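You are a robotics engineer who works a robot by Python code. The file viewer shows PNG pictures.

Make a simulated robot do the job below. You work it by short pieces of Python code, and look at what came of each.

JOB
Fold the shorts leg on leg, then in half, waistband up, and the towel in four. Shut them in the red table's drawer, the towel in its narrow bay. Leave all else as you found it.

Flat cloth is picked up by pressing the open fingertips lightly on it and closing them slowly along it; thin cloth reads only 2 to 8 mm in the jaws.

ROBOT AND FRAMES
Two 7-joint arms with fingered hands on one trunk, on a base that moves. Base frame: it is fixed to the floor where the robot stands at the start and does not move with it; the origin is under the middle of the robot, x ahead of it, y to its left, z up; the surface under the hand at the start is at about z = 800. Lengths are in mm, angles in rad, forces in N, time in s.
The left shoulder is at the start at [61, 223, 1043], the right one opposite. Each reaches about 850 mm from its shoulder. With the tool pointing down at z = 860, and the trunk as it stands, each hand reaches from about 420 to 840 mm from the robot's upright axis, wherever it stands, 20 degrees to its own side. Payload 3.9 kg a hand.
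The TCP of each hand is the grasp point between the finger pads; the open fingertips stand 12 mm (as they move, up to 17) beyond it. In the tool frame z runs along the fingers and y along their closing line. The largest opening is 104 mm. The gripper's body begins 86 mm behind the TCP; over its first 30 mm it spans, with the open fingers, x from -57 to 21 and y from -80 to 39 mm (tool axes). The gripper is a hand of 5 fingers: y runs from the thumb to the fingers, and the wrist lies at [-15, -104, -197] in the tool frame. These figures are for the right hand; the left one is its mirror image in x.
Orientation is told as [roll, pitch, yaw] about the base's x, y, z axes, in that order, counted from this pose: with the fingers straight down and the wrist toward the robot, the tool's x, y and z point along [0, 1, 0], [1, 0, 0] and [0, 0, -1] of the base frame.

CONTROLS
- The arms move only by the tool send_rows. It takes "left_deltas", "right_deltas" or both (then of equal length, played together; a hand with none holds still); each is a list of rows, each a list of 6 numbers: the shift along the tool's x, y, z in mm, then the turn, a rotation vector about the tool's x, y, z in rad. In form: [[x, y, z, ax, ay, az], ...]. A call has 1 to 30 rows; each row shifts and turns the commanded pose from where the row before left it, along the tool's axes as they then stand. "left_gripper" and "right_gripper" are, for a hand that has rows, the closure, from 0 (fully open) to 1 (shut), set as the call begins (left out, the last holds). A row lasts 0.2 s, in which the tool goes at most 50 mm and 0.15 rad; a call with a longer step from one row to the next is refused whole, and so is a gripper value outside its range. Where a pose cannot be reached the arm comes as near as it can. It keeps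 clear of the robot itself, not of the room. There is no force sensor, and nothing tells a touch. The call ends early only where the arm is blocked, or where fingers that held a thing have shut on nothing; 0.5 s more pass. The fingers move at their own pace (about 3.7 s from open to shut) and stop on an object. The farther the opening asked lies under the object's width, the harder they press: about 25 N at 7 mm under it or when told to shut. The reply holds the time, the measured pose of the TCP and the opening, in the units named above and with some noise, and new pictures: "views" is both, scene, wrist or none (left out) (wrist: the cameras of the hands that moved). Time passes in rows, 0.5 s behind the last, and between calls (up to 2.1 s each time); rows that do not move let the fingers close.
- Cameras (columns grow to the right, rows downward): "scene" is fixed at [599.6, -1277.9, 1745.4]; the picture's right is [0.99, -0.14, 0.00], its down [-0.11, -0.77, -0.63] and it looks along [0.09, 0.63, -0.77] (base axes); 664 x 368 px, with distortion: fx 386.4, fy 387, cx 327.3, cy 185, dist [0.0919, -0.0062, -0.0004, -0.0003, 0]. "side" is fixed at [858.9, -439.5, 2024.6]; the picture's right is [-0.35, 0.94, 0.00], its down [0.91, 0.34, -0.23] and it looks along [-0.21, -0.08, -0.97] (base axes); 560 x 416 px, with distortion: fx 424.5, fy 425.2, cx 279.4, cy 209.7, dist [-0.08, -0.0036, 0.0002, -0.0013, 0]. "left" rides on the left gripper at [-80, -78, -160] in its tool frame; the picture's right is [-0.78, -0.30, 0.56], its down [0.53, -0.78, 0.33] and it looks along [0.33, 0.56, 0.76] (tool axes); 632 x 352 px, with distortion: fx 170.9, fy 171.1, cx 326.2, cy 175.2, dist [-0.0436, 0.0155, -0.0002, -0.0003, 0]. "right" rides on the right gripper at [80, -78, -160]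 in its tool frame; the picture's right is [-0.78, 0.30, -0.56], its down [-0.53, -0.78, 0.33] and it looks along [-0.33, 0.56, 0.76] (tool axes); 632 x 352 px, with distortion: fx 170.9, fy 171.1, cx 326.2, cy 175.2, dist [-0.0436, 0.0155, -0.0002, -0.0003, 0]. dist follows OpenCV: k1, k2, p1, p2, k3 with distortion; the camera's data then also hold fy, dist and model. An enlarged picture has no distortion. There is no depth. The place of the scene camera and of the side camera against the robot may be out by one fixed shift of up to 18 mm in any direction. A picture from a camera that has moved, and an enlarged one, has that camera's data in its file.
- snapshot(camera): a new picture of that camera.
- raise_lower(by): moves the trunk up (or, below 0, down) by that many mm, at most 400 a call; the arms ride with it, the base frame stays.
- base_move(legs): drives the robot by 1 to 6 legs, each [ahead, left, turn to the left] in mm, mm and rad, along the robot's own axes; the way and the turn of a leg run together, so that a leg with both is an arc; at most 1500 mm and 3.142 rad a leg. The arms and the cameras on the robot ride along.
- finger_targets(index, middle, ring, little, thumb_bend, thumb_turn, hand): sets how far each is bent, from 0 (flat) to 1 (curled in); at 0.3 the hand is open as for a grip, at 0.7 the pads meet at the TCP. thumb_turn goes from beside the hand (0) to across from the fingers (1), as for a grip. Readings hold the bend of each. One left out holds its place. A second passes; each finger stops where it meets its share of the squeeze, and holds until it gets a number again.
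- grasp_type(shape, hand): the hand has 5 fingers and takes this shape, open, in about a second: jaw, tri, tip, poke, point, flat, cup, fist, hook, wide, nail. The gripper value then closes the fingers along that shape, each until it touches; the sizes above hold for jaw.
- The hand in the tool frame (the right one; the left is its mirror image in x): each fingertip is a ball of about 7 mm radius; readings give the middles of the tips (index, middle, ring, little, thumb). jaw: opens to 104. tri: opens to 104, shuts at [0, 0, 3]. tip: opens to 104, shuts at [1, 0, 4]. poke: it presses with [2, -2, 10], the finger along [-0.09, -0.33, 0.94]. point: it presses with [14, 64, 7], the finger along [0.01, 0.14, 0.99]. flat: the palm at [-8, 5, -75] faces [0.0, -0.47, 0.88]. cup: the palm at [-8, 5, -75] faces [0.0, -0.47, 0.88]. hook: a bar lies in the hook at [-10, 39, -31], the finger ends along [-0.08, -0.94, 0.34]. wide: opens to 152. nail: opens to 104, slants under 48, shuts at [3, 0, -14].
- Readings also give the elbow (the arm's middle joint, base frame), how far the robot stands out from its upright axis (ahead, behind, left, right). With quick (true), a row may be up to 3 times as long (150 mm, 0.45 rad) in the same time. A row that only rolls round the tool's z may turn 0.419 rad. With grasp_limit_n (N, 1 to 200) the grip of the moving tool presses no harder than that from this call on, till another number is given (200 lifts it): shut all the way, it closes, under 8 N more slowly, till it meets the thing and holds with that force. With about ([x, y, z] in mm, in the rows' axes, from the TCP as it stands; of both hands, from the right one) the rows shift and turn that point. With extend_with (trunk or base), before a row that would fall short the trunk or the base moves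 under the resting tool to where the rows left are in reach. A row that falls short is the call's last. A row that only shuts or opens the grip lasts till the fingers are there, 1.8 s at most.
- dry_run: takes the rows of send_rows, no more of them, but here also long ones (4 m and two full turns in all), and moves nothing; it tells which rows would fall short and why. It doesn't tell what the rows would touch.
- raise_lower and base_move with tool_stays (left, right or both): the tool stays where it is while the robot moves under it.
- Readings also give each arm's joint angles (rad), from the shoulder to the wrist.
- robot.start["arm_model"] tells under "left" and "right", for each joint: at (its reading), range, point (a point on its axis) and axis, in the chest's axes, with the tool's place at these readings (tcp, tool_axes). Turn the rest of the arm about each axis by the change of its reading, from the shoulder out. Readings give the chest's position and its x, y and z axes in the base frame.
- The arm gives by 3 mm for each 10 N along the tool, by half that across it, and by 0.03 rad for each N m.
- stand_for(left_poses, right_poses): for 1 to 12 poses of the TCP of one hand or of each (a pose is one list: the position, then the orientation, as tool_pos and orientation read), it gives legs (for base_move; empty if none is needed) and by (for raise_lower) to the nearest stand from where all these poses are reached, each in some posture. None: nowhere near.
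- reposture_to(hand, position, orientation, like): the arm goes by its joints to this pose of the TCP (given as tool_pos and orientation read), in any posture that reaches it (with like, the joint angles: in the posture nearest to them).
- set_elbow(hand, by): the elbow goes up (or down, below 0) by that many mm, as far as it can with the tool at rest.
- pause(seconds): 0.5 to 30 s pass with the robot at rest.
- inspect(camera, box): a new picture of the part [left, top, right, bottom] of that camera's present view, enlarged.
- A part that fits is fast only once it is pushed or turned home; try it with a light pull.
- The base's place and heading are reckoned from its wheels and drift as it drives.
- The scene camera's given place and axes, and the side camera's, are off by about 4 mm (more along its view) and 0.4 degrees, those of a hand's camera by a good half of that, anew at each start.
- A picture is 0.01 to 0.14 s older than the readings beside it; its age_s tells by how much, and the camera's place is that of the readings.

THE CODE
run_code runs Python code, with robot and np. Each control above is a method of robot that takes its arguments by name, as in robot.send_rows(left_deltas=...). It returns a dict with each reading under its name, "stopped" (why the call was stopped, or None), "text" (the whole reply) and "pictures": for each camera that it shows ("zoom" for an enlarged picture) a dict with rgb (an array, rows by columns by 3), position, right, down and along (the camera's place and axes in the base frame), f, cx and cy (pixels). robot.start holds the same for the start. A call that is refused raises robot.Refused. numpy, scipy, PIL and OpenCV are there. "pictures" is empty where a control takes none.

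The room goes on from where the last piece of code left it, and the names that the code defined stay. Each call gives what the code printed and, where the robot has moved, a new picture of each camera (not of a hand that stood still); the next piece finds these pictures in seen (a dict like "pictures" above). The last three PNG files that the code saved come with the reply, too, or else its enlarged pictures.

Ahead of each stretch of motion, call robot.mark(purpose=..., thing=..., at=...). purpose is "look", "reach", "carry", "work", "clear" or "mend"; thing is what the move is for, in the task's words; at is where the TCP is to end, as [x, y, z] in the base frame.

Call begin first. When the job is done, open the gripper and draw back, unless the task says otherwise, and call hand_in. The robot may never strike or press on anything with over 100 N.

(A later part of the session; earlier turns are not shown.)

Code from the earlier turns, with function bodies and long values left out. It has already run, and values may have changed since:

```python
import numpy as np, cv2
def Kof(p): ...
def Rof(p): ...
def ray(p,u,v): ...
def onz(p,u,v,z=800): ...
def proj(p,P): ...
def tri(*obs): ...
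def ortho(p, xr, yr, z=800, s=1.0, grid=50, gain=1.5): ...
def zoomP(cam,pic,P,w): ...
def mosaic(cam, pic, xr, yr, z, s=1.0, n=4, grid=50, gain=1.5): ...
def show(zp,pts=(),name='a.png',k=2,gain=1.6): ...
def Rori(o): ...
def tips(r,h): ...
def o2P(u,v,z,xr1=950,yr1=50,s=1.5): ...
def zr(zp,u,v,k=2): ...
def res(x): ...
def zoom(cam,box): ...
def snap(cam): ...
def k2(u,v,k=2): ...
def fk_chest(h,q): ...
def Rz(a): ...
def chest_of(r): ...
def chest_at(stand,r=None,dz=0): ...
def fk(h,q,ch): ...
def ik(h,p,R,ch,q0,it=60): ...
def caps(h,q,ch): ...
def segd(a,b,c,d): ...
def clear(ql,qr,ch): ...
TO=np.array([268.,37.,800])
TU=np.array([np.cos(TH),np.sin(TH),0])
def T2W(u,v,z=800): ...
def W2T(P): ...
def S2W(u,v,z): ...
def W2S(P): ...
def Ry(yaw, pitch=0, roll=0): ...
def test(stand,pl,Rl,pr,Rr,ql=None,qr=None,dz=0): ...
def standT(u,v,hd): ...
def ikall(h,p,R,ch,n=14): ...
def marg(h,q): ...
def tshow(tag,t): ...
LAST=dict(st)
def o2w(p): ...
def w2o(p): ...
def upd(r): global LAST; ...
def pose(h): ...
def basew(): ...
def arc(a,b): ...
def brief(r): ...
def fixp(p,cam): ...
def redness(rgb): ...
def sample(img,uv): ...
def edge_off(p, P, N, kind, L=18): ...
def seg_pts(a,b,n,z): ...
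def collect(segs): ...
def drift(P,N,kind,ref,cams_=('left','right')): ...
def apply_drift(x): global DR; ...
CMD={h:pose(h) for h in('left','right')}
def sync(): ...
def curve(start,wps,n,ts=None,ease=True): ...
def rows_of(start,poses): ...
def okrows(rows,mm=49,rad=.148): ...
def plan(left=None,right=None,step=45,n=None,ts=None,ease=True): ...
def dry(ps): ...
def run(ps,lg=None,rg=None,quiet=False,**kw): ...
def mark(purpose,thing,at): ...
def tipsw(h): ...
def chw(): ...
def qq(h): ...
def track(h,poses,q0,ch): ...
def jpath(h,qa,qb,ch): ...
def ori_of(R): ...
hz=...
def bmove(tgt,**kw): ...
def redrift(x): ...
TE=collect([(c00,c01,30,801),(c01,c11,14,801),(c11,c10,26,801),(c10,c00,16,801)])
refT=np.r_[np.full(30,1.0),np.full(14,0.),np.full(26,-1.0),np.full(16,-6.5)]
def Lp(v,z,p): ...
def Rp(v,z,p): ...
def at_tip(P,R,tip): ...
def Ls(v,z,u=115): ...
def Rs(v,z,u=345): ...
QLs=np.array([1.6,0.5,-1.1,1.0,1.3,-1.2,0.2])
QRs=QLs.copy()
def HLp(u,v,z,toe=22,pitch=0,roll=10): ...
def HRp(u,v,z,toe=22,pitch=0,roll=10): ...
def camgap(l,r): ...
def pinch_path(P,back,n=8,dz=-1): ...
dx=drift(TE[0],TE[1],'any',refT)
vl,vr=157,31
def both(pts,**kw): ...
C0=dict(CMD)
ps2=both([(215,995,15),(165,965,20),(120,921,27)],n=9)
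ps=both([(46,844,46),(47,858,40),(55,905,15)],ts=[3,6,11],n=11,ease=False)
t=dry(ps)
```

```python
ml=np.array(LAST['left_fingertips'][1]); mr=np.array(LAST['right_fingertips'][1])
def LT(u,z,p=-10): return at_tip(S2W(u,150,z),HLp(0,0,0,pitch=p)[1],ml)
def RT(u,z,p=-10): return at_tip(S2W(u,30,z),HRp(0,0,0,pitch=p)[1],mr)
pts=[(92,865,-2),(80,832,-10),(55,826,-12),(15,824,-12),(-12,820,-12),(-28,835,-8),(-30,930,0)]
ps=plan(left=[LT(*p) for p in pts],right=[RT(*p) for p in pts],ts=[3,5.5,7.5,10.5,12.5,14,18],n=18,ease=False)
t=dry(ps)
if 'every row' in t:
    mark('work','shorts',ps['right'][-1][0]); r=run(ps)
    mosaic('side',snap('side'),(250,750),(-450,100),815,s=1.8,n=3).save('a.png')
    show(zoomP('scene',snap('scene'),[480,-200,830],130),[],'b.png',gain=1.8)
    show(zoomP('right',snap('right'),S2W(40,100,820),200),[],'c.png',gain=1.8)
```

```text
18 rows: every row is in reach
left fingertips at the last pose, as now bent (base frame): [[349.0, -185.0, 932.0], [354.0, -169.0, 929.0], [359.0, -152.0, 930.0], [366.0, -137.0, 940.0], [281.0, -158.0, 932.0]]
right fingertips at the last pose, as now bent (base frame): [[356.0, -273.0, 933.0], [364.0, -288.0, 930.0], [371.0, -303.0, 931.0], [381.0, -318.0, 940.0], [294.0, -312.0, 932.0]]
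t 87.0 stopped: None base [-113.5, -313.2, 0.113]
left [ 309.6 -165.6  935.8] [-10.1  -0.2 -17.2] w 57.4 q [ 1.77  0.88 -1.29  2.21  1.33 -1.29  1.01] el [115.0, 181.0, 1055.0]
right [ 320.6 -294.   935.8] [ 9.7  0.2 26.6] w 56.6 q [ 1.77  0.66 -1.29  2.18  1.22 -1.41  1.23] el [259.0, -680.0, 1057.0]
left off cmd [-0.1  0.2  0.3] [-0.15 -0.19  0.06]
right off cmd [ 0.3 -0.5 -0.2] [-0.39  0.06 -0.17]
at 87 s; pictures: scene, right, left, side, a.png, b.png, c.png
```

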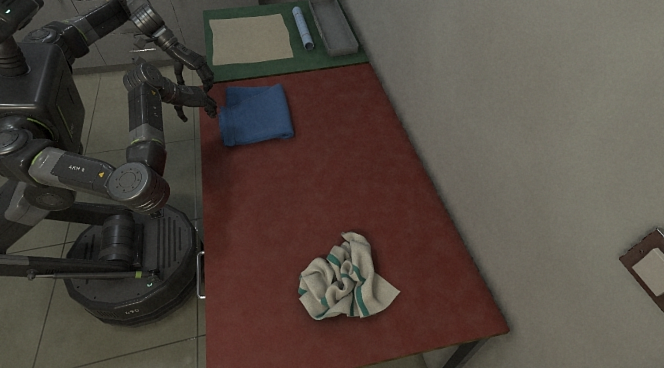

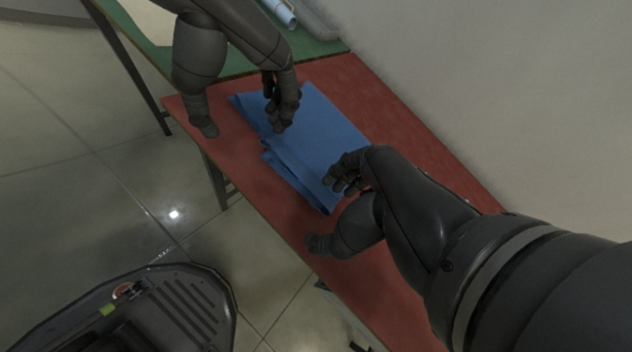

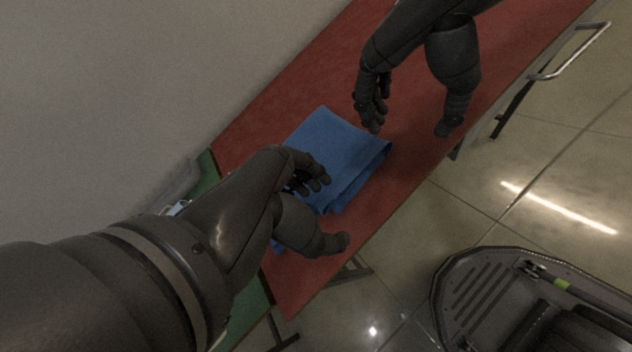

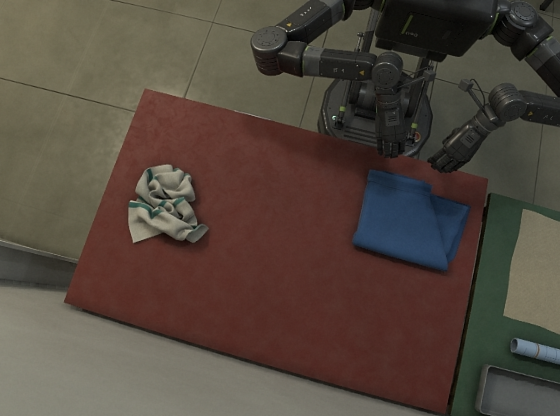

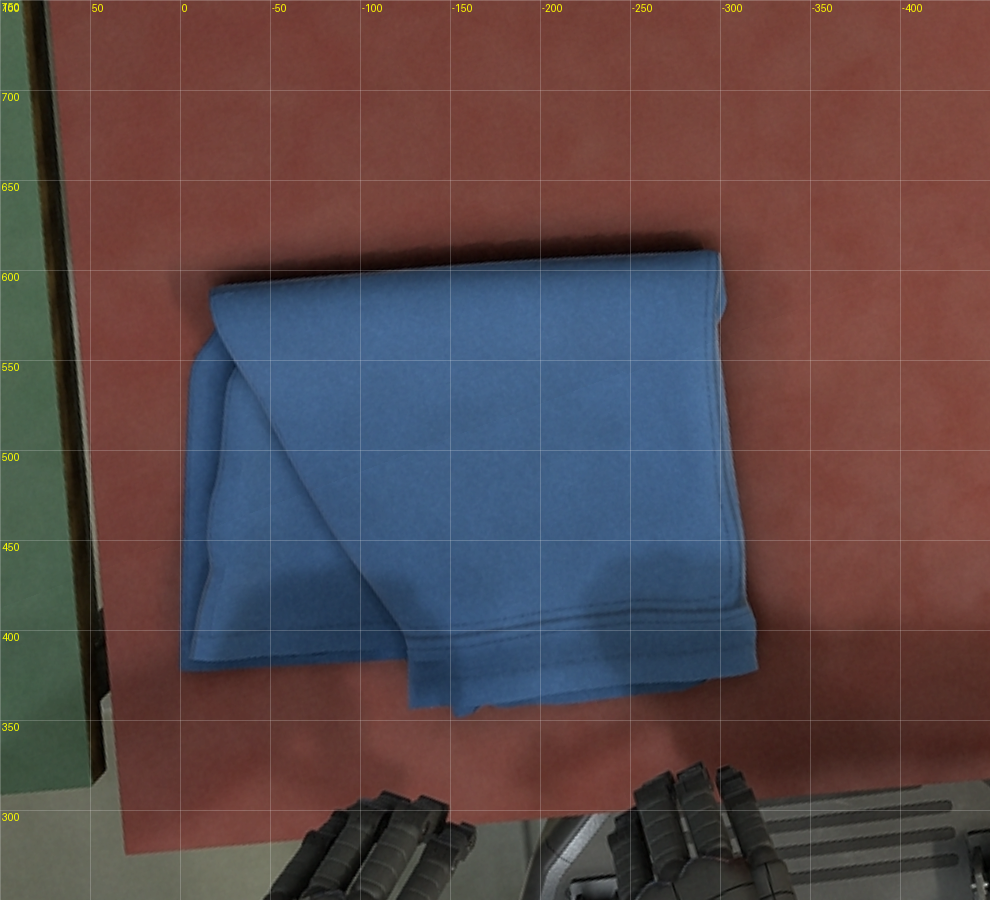

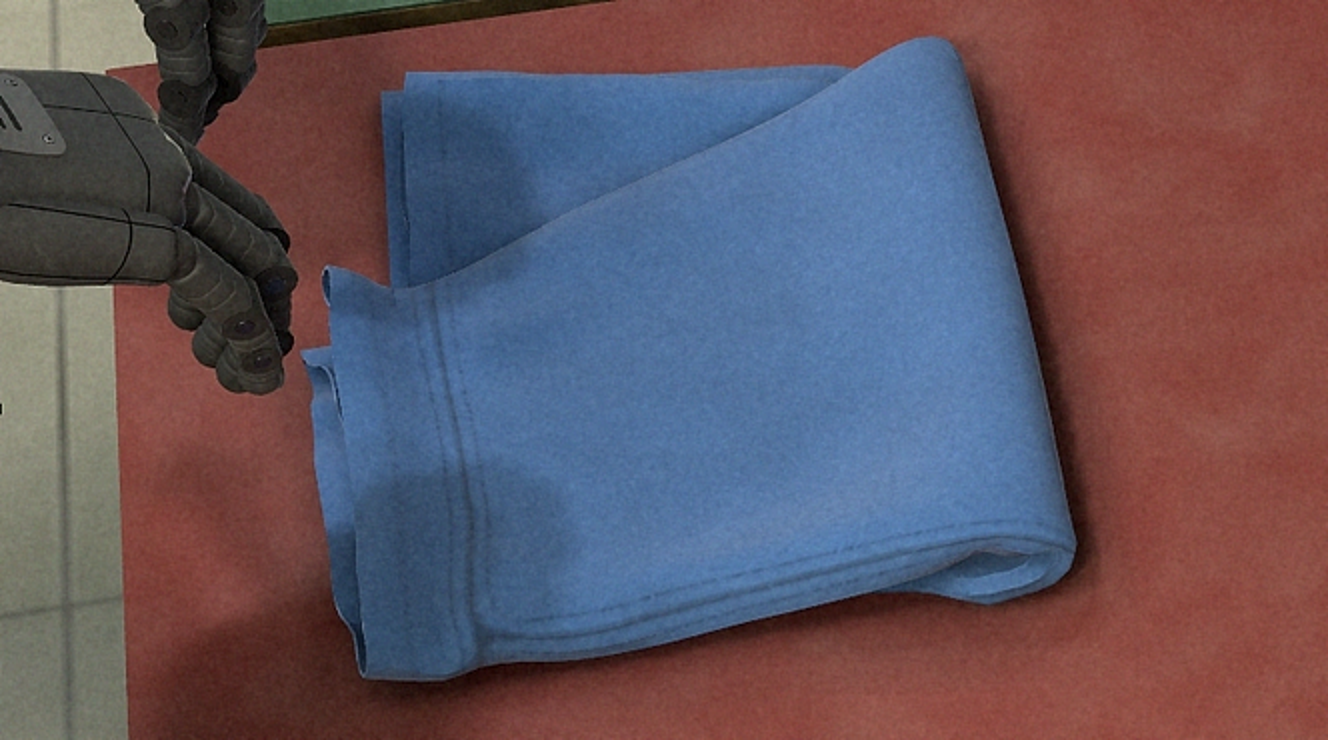

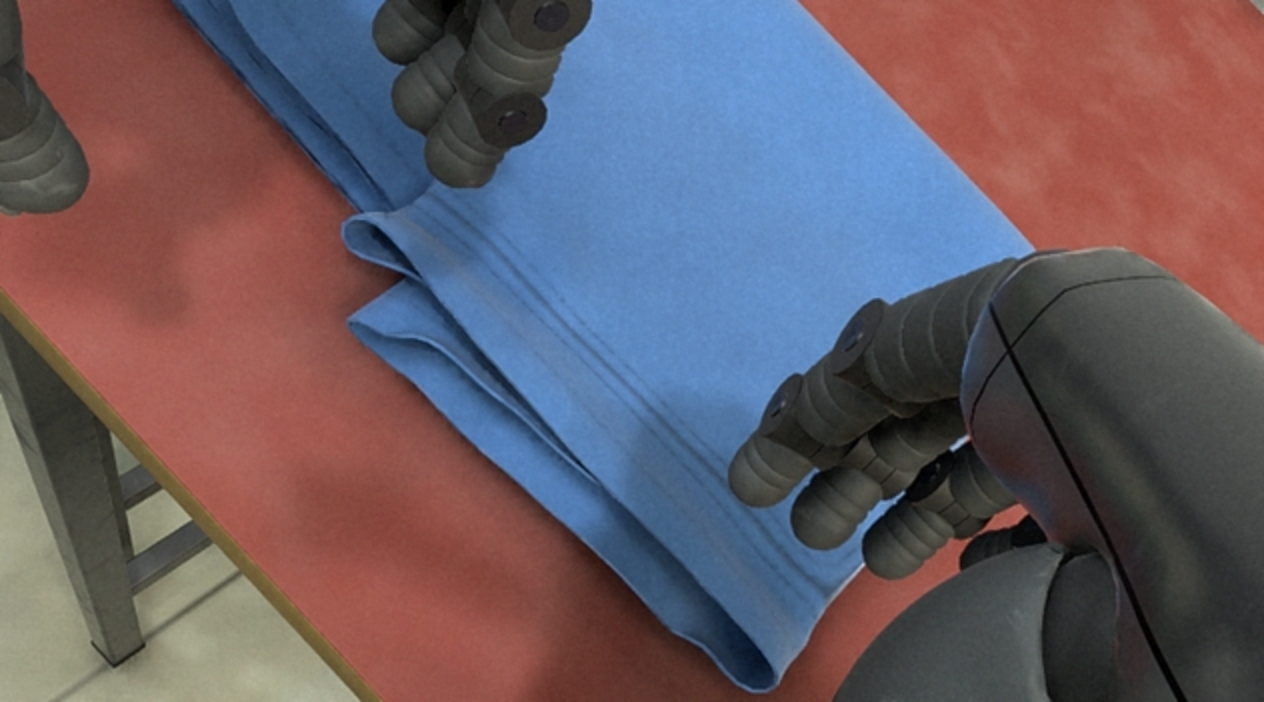

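```python
zl=zoom('left',[420,0,632,180]); show(zl,[],'a.png',gain=2.2)
zr_=zoom('right',[280,250,460,352]); show(zr_,[],'b.png',gain=2.2)
ze=zoomP('scene',snap('scene'),[310,-660,740],200); show(ze,[],'c.png',gain=1.8)
```

```text
at 87 s; pictures: a.png, b.png, c.png
```

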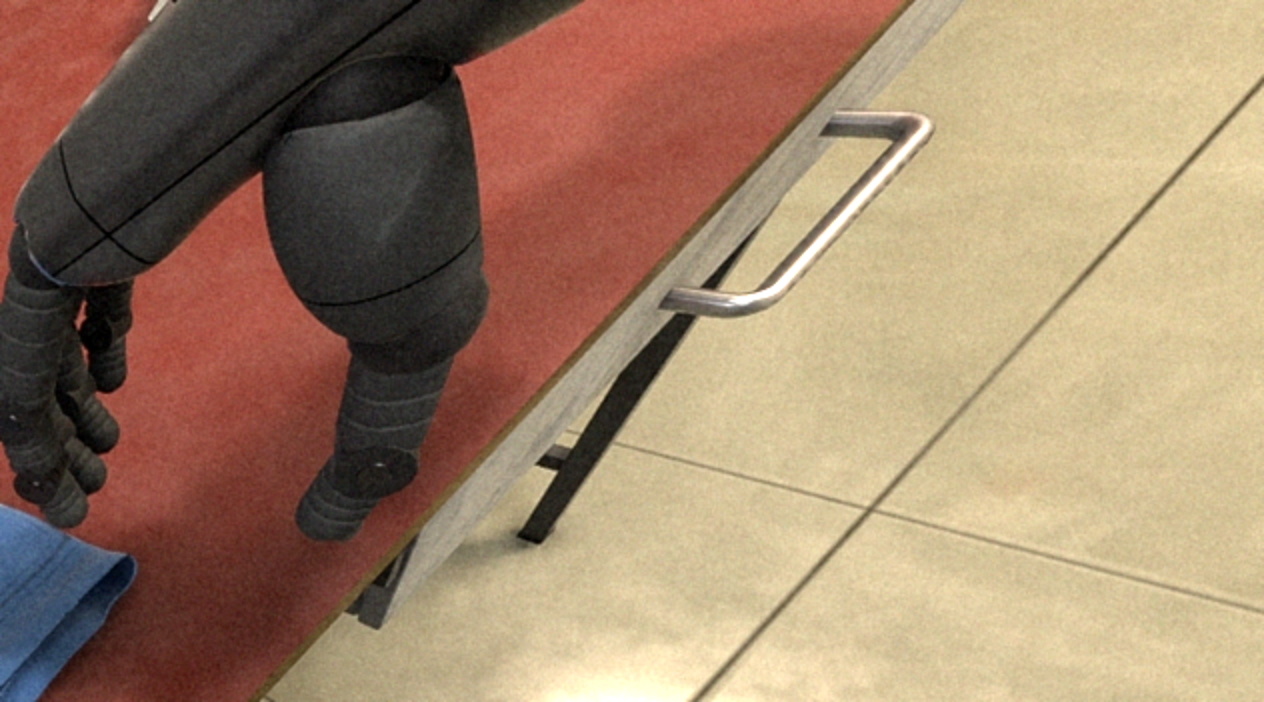

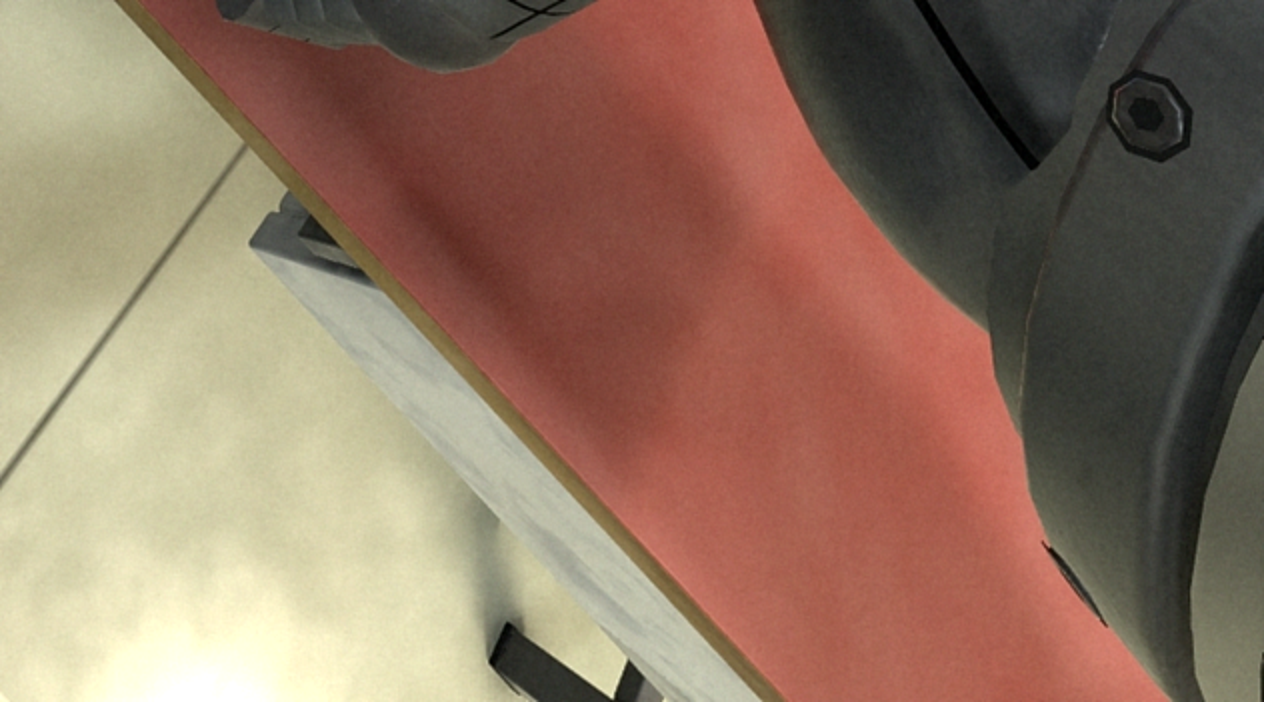

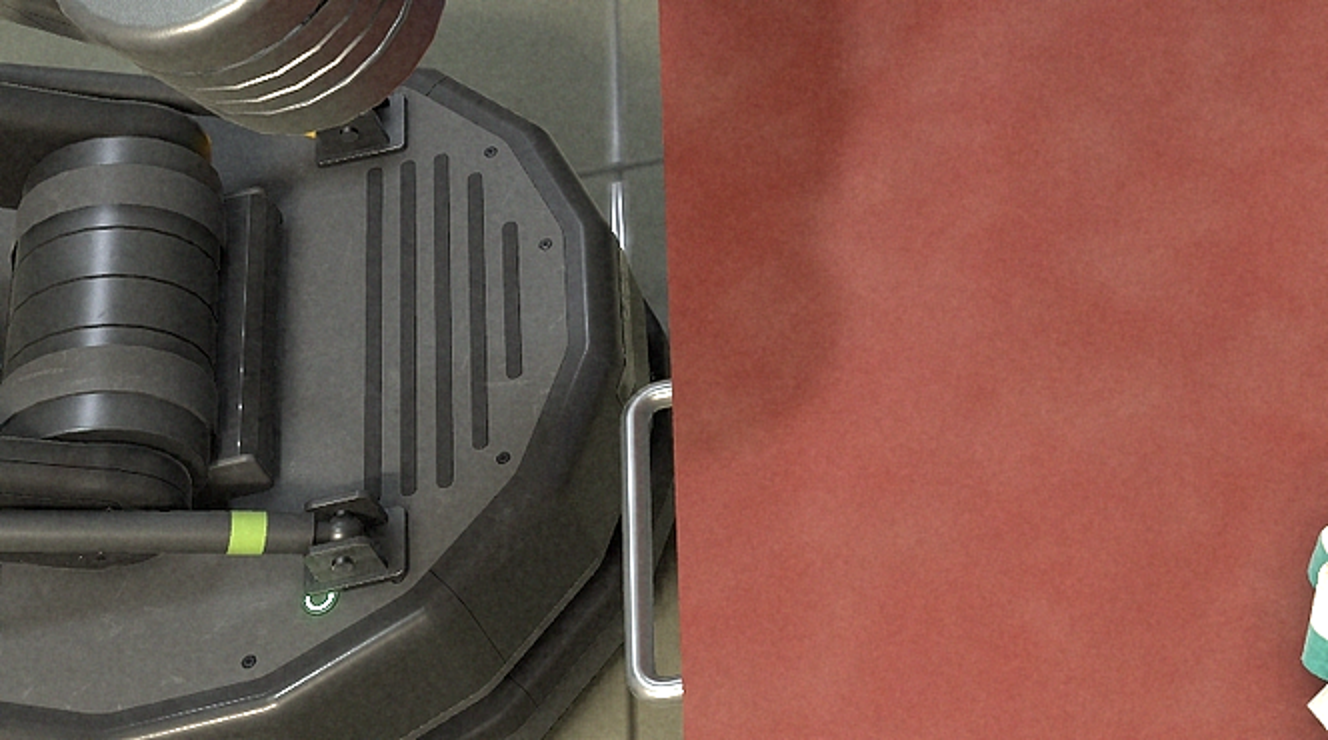

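```python
X,e=tri((zl,*k2(379,628)),(zr_,*k2(250,243))); print('front low-left corner',W2T(X),e)
X,e=tri((zl,*k2(760,303)),(ze,*k2(640,402))); print('handle left',W2T(X),e)
X,e=tri((zl,*k2(918,126)),(ze,*k2(645,682))); print('handle right',W2T(X),e)
def onu(p,u,v,uT):
    o,r=ray(p,u,v); t=(uT-(o-TO)@TU)/(r@TU); return o+t*r
psn,psd=snap('scene'),snap('side')
za=zoomP('side',psd,[700,-850,820],100); show(za,[],'a.png',gain=1.4)
zb=zoomP('scene',psn,[700,-850,825],150); show(zb,[],'b.png',gain=1.4)
mosaic('side',psd,(540,880),(-1000,-660),815,s=3,n=5,gain=1.3).save('c.png')
```

```text
front low-left corner [   2.5  -472.    672.61] [0.3, 0.3]
handle left [ -32.24 -701.01  723.63] [2.4, 2.4]
handle right [ -31.75 -832.85  725.23] [1.4, 1.4]
at 87 s; pictures: a.png, b.png, c.png
```

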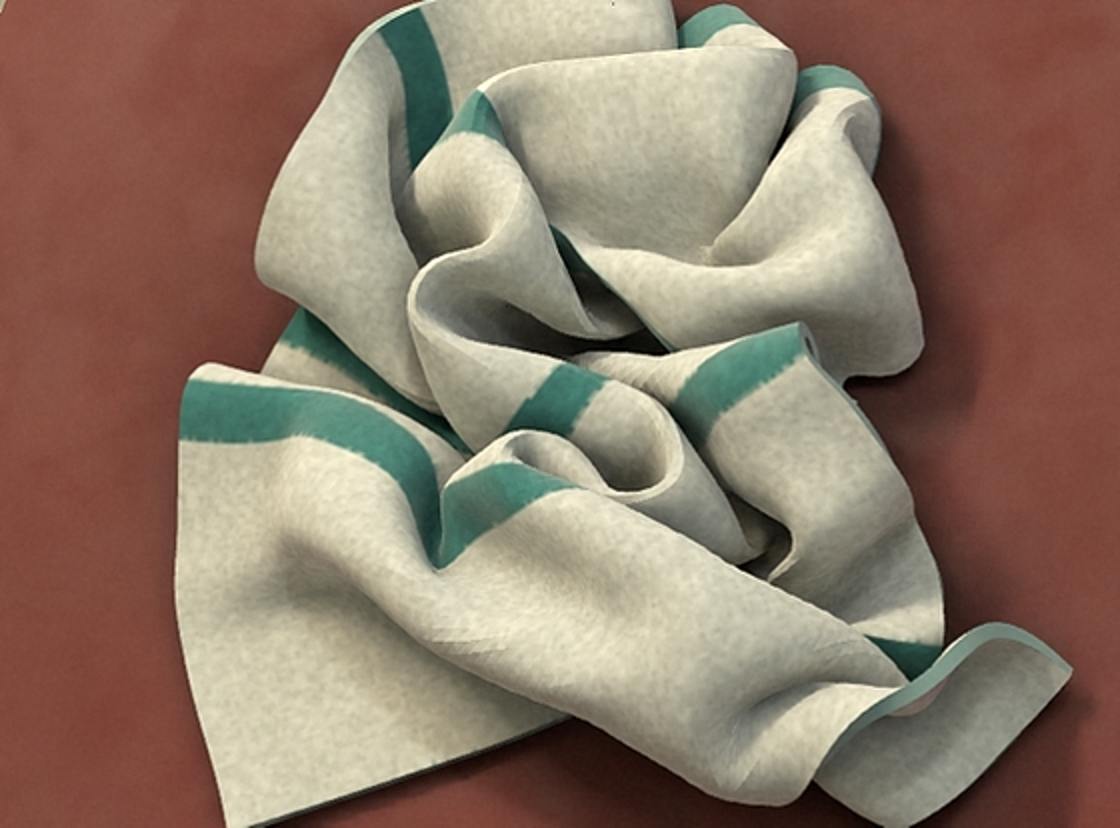

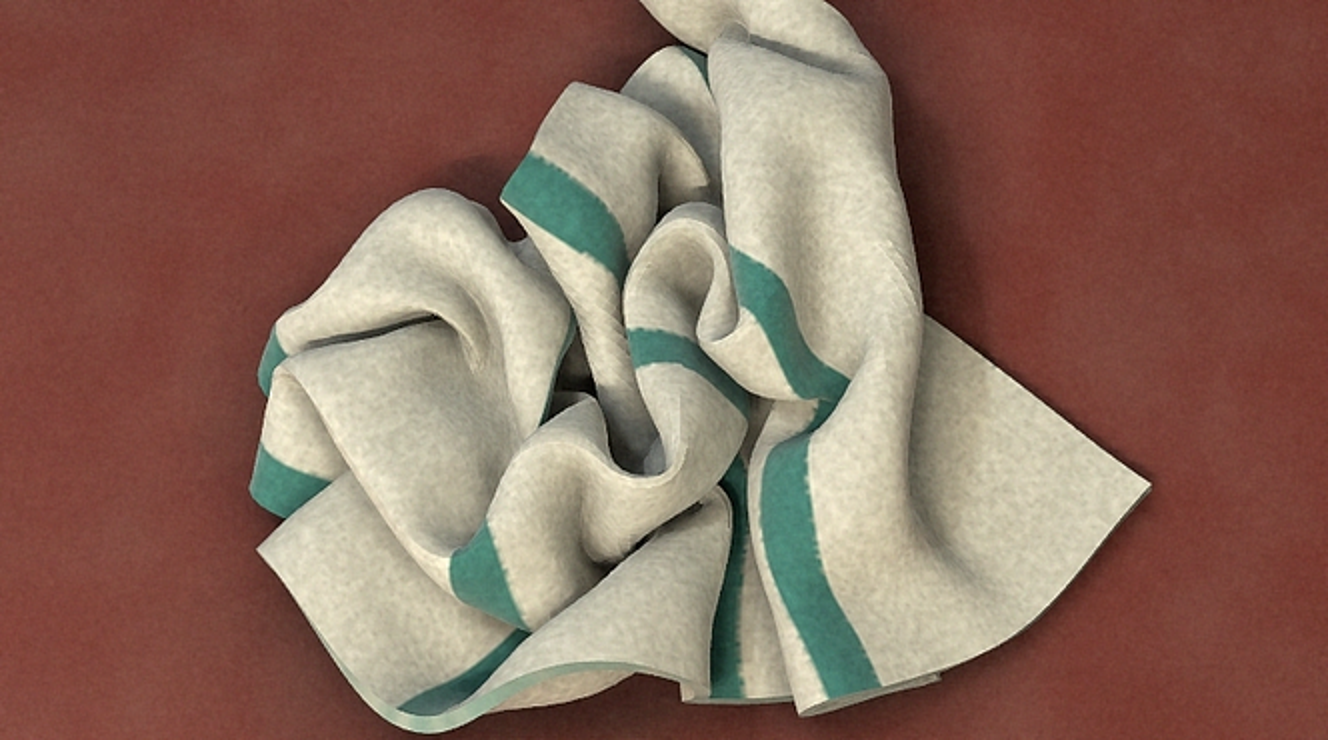

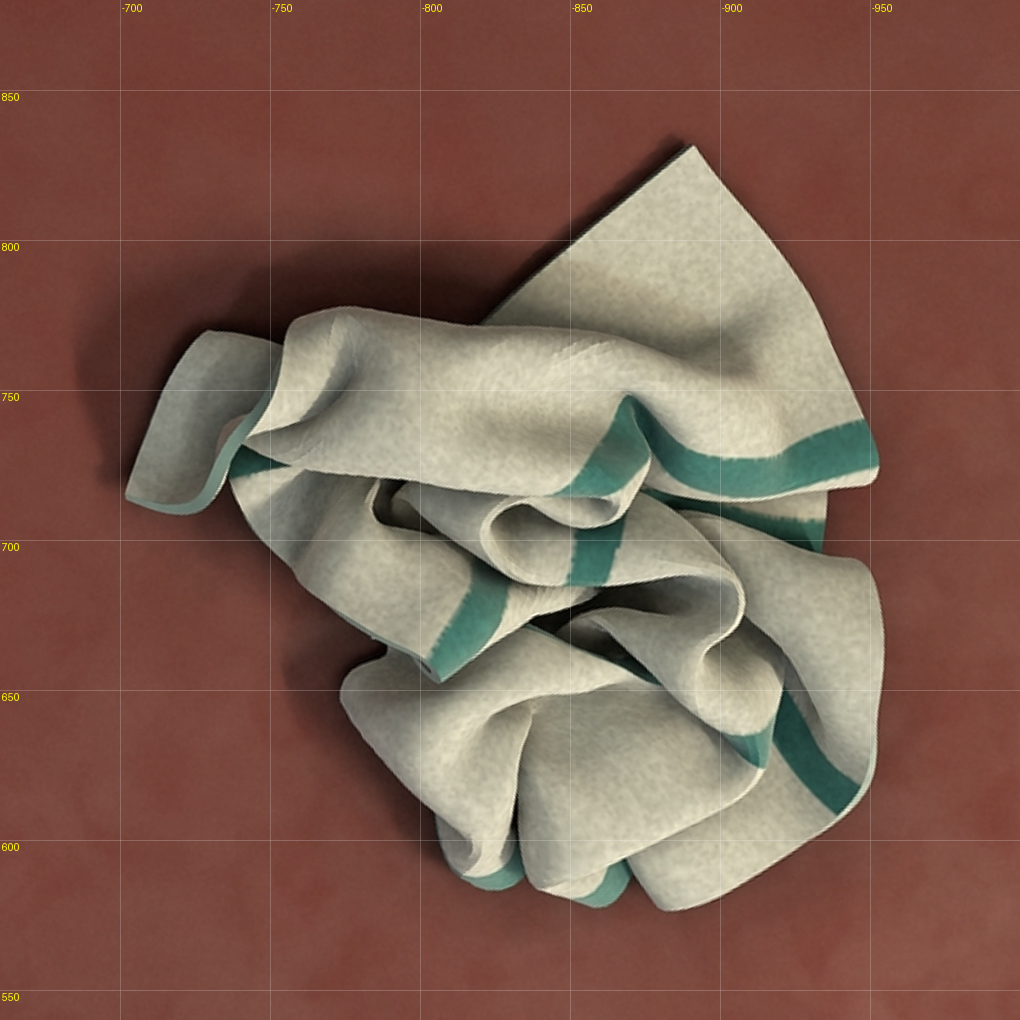

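```python
za=zoomP('side',psd,[740,-740,840],94); zb=zoomP('scene',psn,[740,-740,850],110)
def crop(zp,P,half,k,name,pts=(),gain=1.5):
    u,v=proj(zp,np.array(P,float)); l,t=int(u-half),int(v-half*.75)
    q=dict(zp); H,W=zp['rgb'].shape[:2]; l=max(0,min(l,W-2*half)); t=max(0,min(t,H-int(1.5*half)))
    q['rgb']=zp['rgb'][t:t+int(1.5*half),l:l+2*half]; q['cx']=zp['cx']-l; q['cy']=zp['cy']-t
    show(q,pts,name,k=k,gain=gain); return q
qa=crop(za,[740,-735,840],120,4,'a.png'); qb=crop(zb,[740,-735,850],120,4,'b.png')
zl=zoomP('left',snap('left'),[740,-740,840],105); show(zl,[],'c.png')
```

```text
at 87 s; pictures: a.png, b.png, c.png
```

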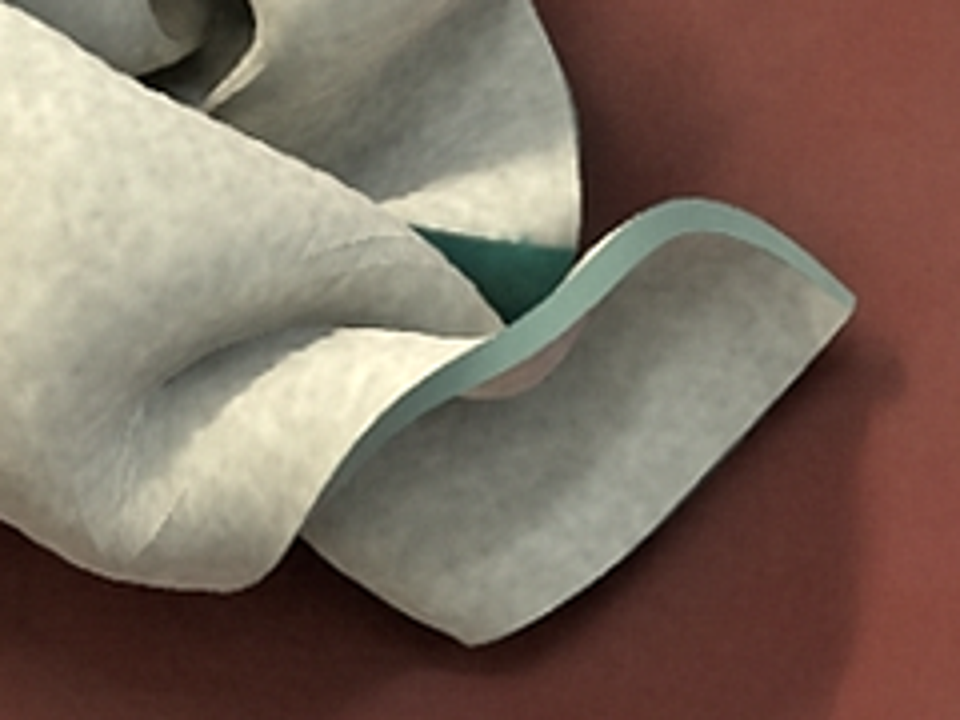

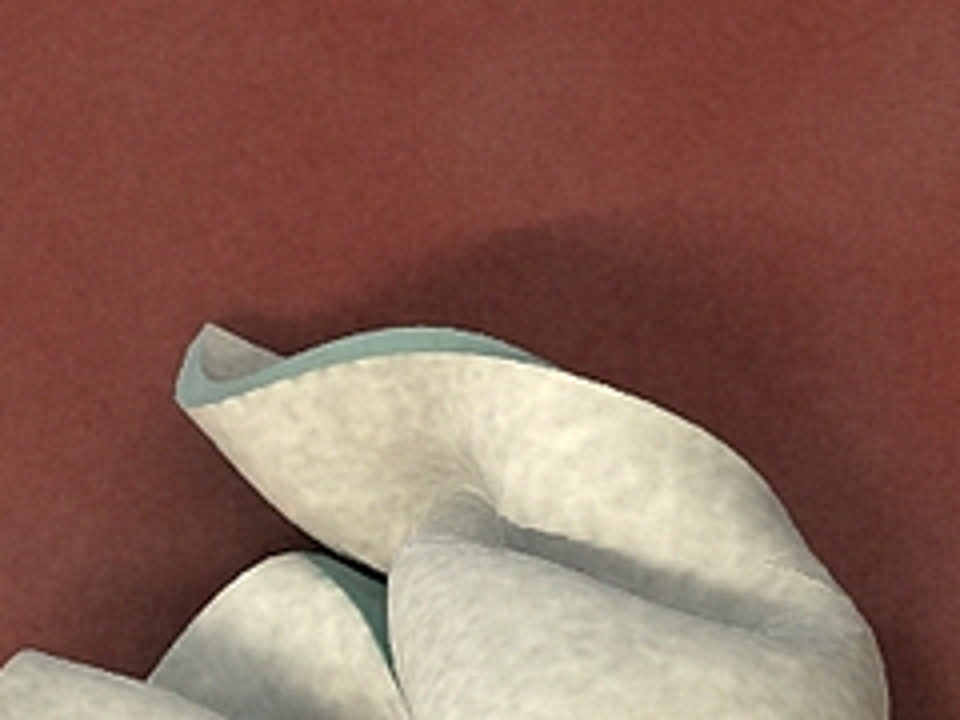

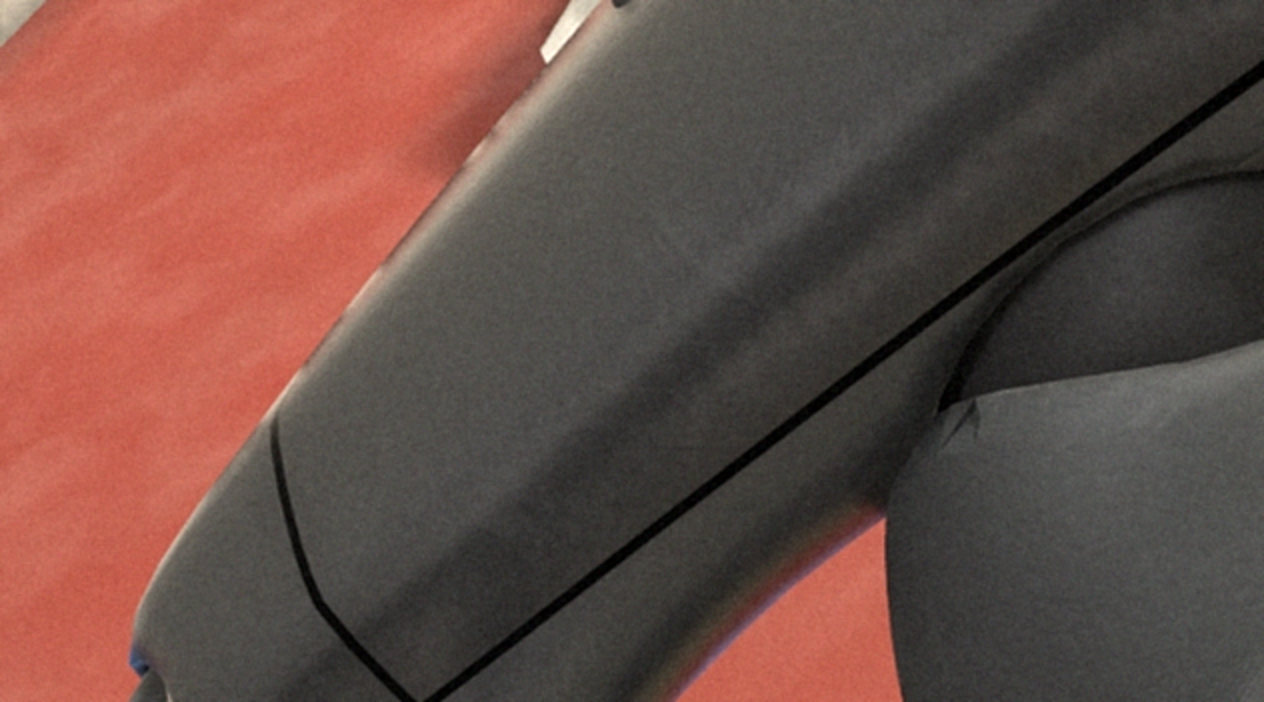

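```python
def match(pa,ca,pb,cb,k=4):
    # for each point of curve ca, the best point on polyline cb
    cb=np.array(cb,float); dense=np.concatenate([np.linspace(cb[i],cb[i+1],25) for i in range(len(cb)-1)])
    for a in ca:
        rs=[(tri((pa,*k2(*a,k)),(pb,*k2(*b,k))),b) for b in dense]
        rs.sort(key=lambda t:t[0][1][0]); print(a,rs[0][0][0].round(1),rs[0][0][1],rs[0][1].round())
print('B',tri((qa,*k2(853,303,4)),(qb,*k2(210,326,4))))
match(qa,[(770,240),(690,214),(620,255),(550,315),(470,365),(400,415),(345,470)],qb,[(190,370),(192,395),(250,378),(330,350),(420,340),(500,348),(560,368)])
z1=zoomP('side',psd,[820,-890,805],94); z2=zoomP('scene',psn,[820,-890,805],110)
q1=crop(z1,[805,-890,805],140,4,'a.png'); q2=crop(z2,[805,-890,805],160,4,'b.png')
show(zoomP('scene',psn,[700,-850,825],170),[],'c.png',gain=1.4)
```

```text
B (array([ 714.86, -702.54,  812.24]), [0.7, 0.7])
(770, 240) [ 711.3 -713.3  819.6] [0.0, 0.0] [190. 373.]
(690, 214) [ 712.9 -721.4  829.2] [0.0, 0.0] [219. 387.]
(620, 255) [ 721.7 -725.   839. ] [0.0, 0.0] [303. 359.]
(550, 315) [ 732.1 -728.4  845.6] [0.1, 0.1] [401. 342.]
(470, 365) [ 741.6 -733.6  850.7] [0.0, 0.0] [497. 348.]
(400, 415) [ 749.  -738.4  852. ] [1.2, 1.2] [560. 368.]
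(345, 470) [ 753.2 -740.3  853.1] [5.7, 5.7] [560. 368.]
at 87 s; pictures: a.png, b.png, c.png
```

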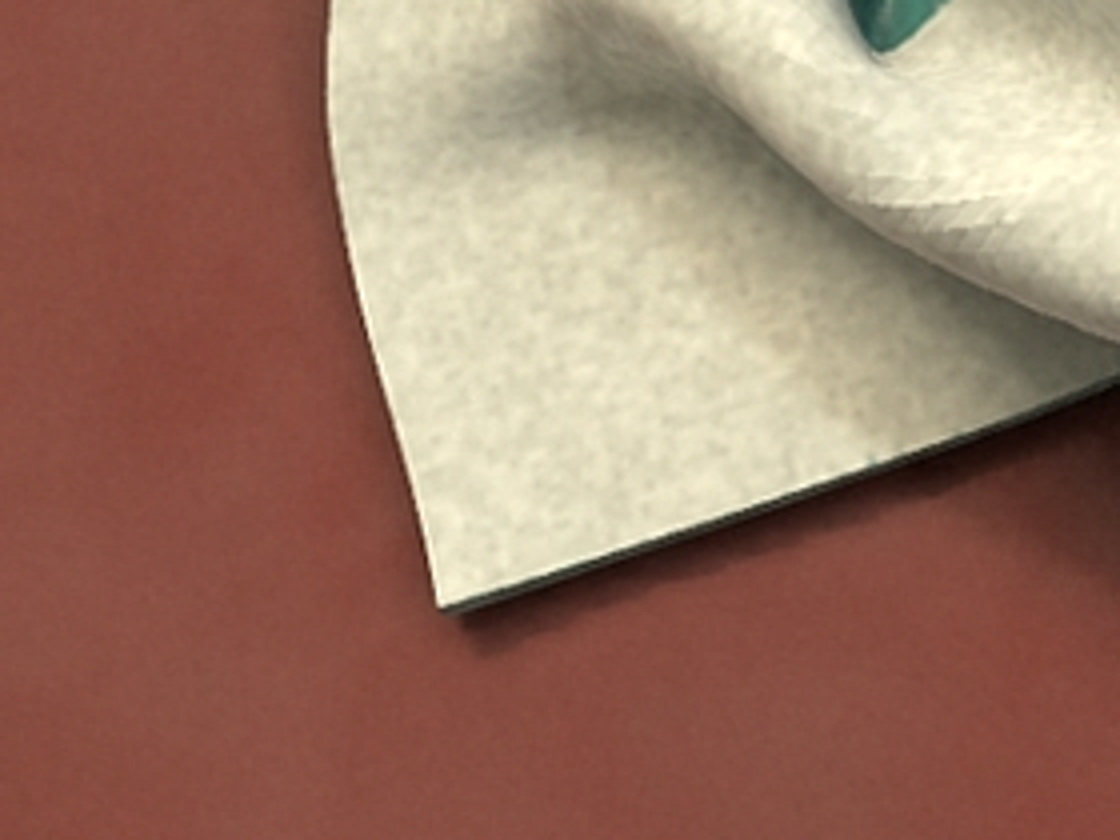

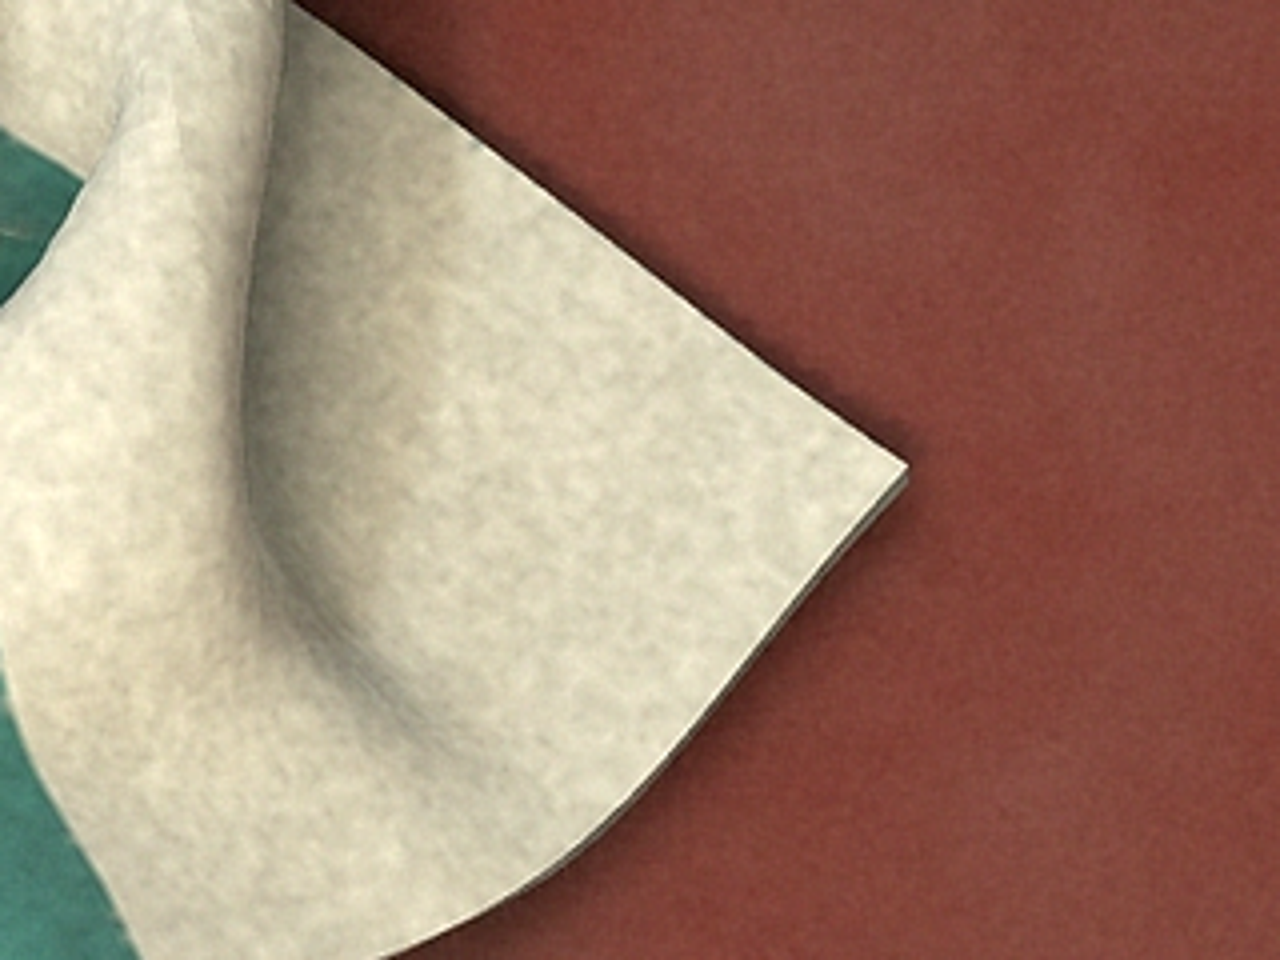

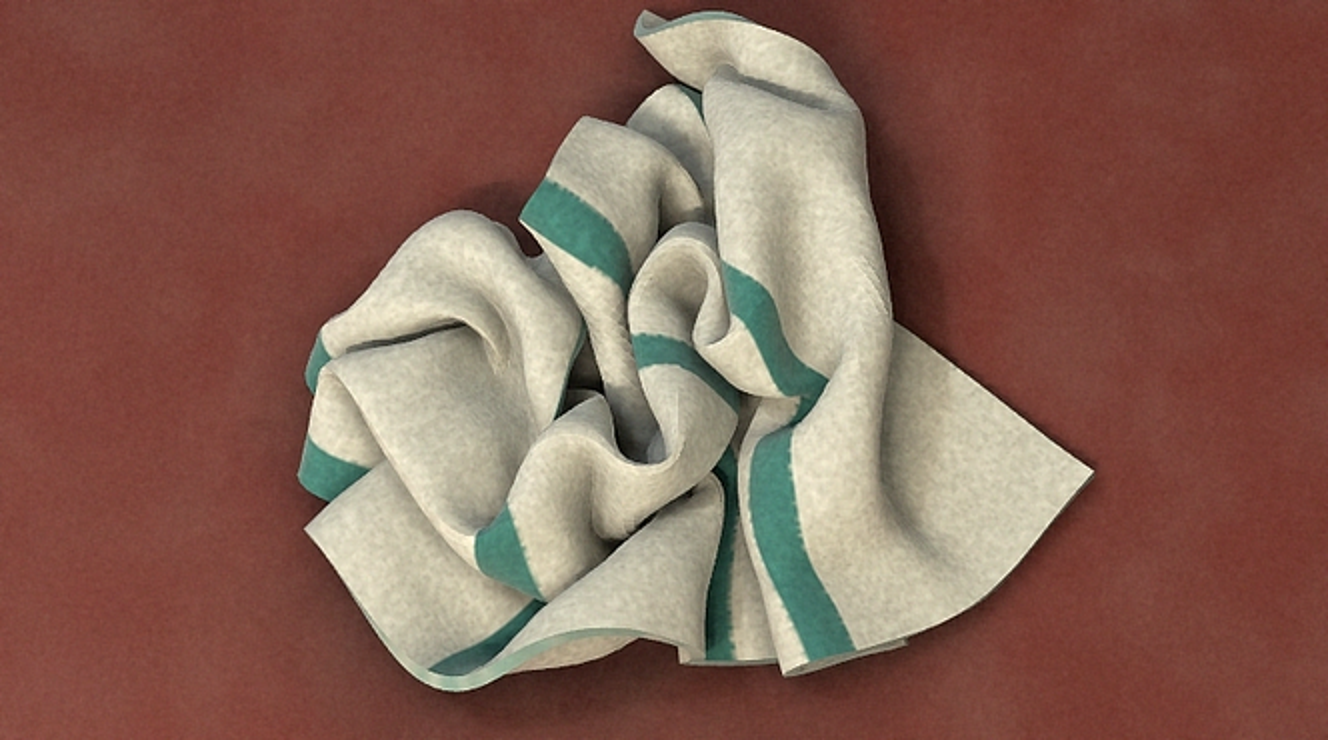

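```python
Apt,e=tri((q1,*k2(440,606,4)),(q2,*k2(907,466,4))); print('A',Apt,e)
e1=onz(q1,*k2(1100,378,4),806)-onz(q1,*k2(440,606,4),806); e1/=np.linalg.norm(e1)
e2=onz(q1,*k2(365,345,4),806)-onz(q1,*k2(440,606,4),806); e2/=np.linalg.norm(e2)
print('short edge dir',e1,'long edge dir',e2,np.degrees(np.arctan2(-e2[1],-e2[0])))
gA=(np.array([Apt[0],Apt[1],813])+28*e1+18*e2,Ry(42,0,8)); gB=(np.array([724,-725,830.]),Ry(55,0,-20))
print(gA[0],camgap(gB,gA))
QLo=np.array([1.6,0.3,-1.1,1.3,0.5,-1.0,1.5])
for sT in [(-235,-860,5),(-240,-880,10),(-260,-920,10),(-280,-950,15),(-300,-1000,15),(-300,-900,5)]:
    t=test(standT(*sT),*gB,*gA,QLo,QRs); tshow(sT,t); print('    ',t['ql'],t['qr'])
def TL(u,v,z,toe=10,pitch=0,roll=0): return (T2W(u,v,z),Ry(5-toe,pitch,-roll))
def TR(u,v,z,toe=10,pitch=0,roll=0): return (T2W(u,v,z),Ry(5+toe,pitch,roll))
for u,z,p in [(350,1200,30),(250,1400,45),(150,1400,50),(250,1450,60)]:
    t=test(standT(-260,-860,5),*TL(u,-720,z,pitch=p),*TR(u,-1000,z,pitch=p),QLs,QRs); tshow((u,z,p),t); print('    ',t['ql'],t['qr'])
```

```text
A [ 831.57 -893.31  808.72] [0.1, 0.1]
short edge dir [-0.65  0.76  0.  ] long edge dir [-0.76 -0.65  0.  ] 40.636717280248924
[ 799.75 -883.72  813.  ] 97.0
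(-235, -860, 5) err [0. 0. 0. 0.] clr 47 ext [474, 568] m 0.29 0.81 el [ 454. -498.  982.] [  494. -1142.   967.]
     [ 1.54  0.32 -1.4   1.57  0.65 -1.72  2.12] [ 1.47  0.41 -1.11  1.03  1.38 -1.1  -0.11]
(-240, -880, 10) err [0. 0. 0. 0.] clr 47 ext [491, 555] m 0.34 0.91 el [ 429. -514.  977.] [  507. -1161.   965.]
     [ 1.53  0.24 -1.37  1.49  0.62 -1.67  2.04] [ 1.45  0.51 -1.1   1.12  1.35 -1.09 -0.02]
(-260, -920, 10) err [0. 0. 0. 0.] clr 47 ext [497, 578] m 0.4 0.77 el [ 402. -535.  972.] [  503. -1157.   972.]
     [ 1.51  0.31 -1.32  1.46  0.6  -1.61  1.94] [ 1.49  0.37 -1.12  0.95  1.34 -1.07 -0.05]
(-280, -950, 15) err [0. 0. 0. 0.] clr 47 ext [530, 583] m 0.49 0.8 el [ 366. -574.  962.] [  506. -1161.   975.]
     [ 1.48  0.2  -1.24  1.28  0.54 -1.52  1.78] [ 1.5   0.4  -1.11  0.91  1.32 -1.06 -0.03]
(-300, -1000, 15) err [0. 0. 0. 0.] clr 47 ext [541, 613] m 0.57 0.58 el [ 342. -608.  962.] [  493. -1144.   991.]
     [ 1.47  0.25 -1.18  1.21  0.55 -1.44  1.67] [ 1.56  0.2  -1.11  0.61  1.33 -1.03 -0.13]
(-300, -900, 5) err [0. 0. 4. 0.] clr 47 ext [521, 631] m 0.42 0.03 el [ 390. -547.  966.] [  448. -1031.  1030.]
     [ 1.48  0.31 -1.25  1.33  0.55 -1.59  1.88] [ 1.67 -0.08 -0.94  0.06  1.4  -1.05 -0.62]
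(350, 1200, 30) err [0. 0. 0. 0.] clr 124 ext [459, 459] m 0.62 0.63 el [ 365. -408. 1141.] [  432. -1218.  1139.]
     [ 2.08  0.64 -1.12  1.64  1.03 -1.39  0.79] [ 2.08  0.65 -1.11  1.64  1.04 -1.38  0.77]
(250, 1400, 45) err [0. 0. 0. 0.] clr 131 ext [488, 488] m 0.46 0.47 el [ 334. -439. 1229.] [  397. -1194.  1227.]
     [ 2.41  0.54 -0.95  1.5   1.04 -1.55  0.71] [ 2.4   0.55 -0.94  1.5   1.05 -1.54  0.69]
(150, 1400, 50) err [0. 0. 0. 0.] clr 132 ext [427, 427] m 0.35 0.36 el [ 292. -410. 1243.] [  360. -1229.  1240.]
     [ 2.54  0.65 -0.94  1.78  1.15 -1.66  0.9 ] [ 2.53  0.67 -0.93  1.78  1.15 -1.65  0.88]
(250, 1450, 60) err [0. 0. 0. 0.] clr 134 ext [476, 477] m 0.6 0.61 el [ 339. -436. 1221.] [  402. -1196.  1219.]
     [ 2.37  0.54 -0.89  1.56  0.85 -1.4   0.73] [ 2.36  0.56 -0.88  1.56  0.86 -1.39  0.71]
at 87 s; pictures: none, as the robot has not moved
```

```python
mark('reach','towel',gA[0])
r=bmove(standT(-265,-895,10)); sync()
CEN=(600,-850)
dx=drift(TE[0],TE[1],'any',refT)
```

```text
t 90.8 stopped: None base [91.8, -874.1, 0.174]
left [ 512.6 -700.9  935.2] [-10.2  -0.1 -13.4] w 57.4 q [ 1.77  0.88 -1.29  2.21  1.33 -1.29  1.01] el [293.0, -368.0, 1055.0]
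right [ 532.1 -827.5  935.5] [10.2  0.  30.4] w 56.6 q [ 1.77  0.66 -1.29  2.18  1.22 -1.4   1.23] el [493.0, -1219.0, 1056.0]
base T [-258.61 -891.14    0.  ] 10.214334493347247
left 29 [ 2.2  2.6  3.3 -1.8  2.8  2.7 -4.1 -4.3 -4.5 -4.8 -3.6 -7.4 -6.2 -7.2 -2.6 -1.6 -1.  -0.8 -0.9 -0.9 -2.6 -1.3 -2.  -1.8 -2.1 -1.1  0.1 -1.2 -1.2]
right 25 [ 3.6  3.9  3.7  3.4  3.1  1.8  1.8  1.3  2.1 -3.1 -2.7 -3.2 -1.8 -1.9 -0.4 -1.2 -1.9 -0.8 -2.4 -0.1 -2.4 -2.1 -2.  -1.6 -1.7]
shift at (600, -850) [-2.16  4.13] turn deg 0.1483181121690586 rms 1.0077206393951001
at 91 s; pictures: scene, right, left, side
```

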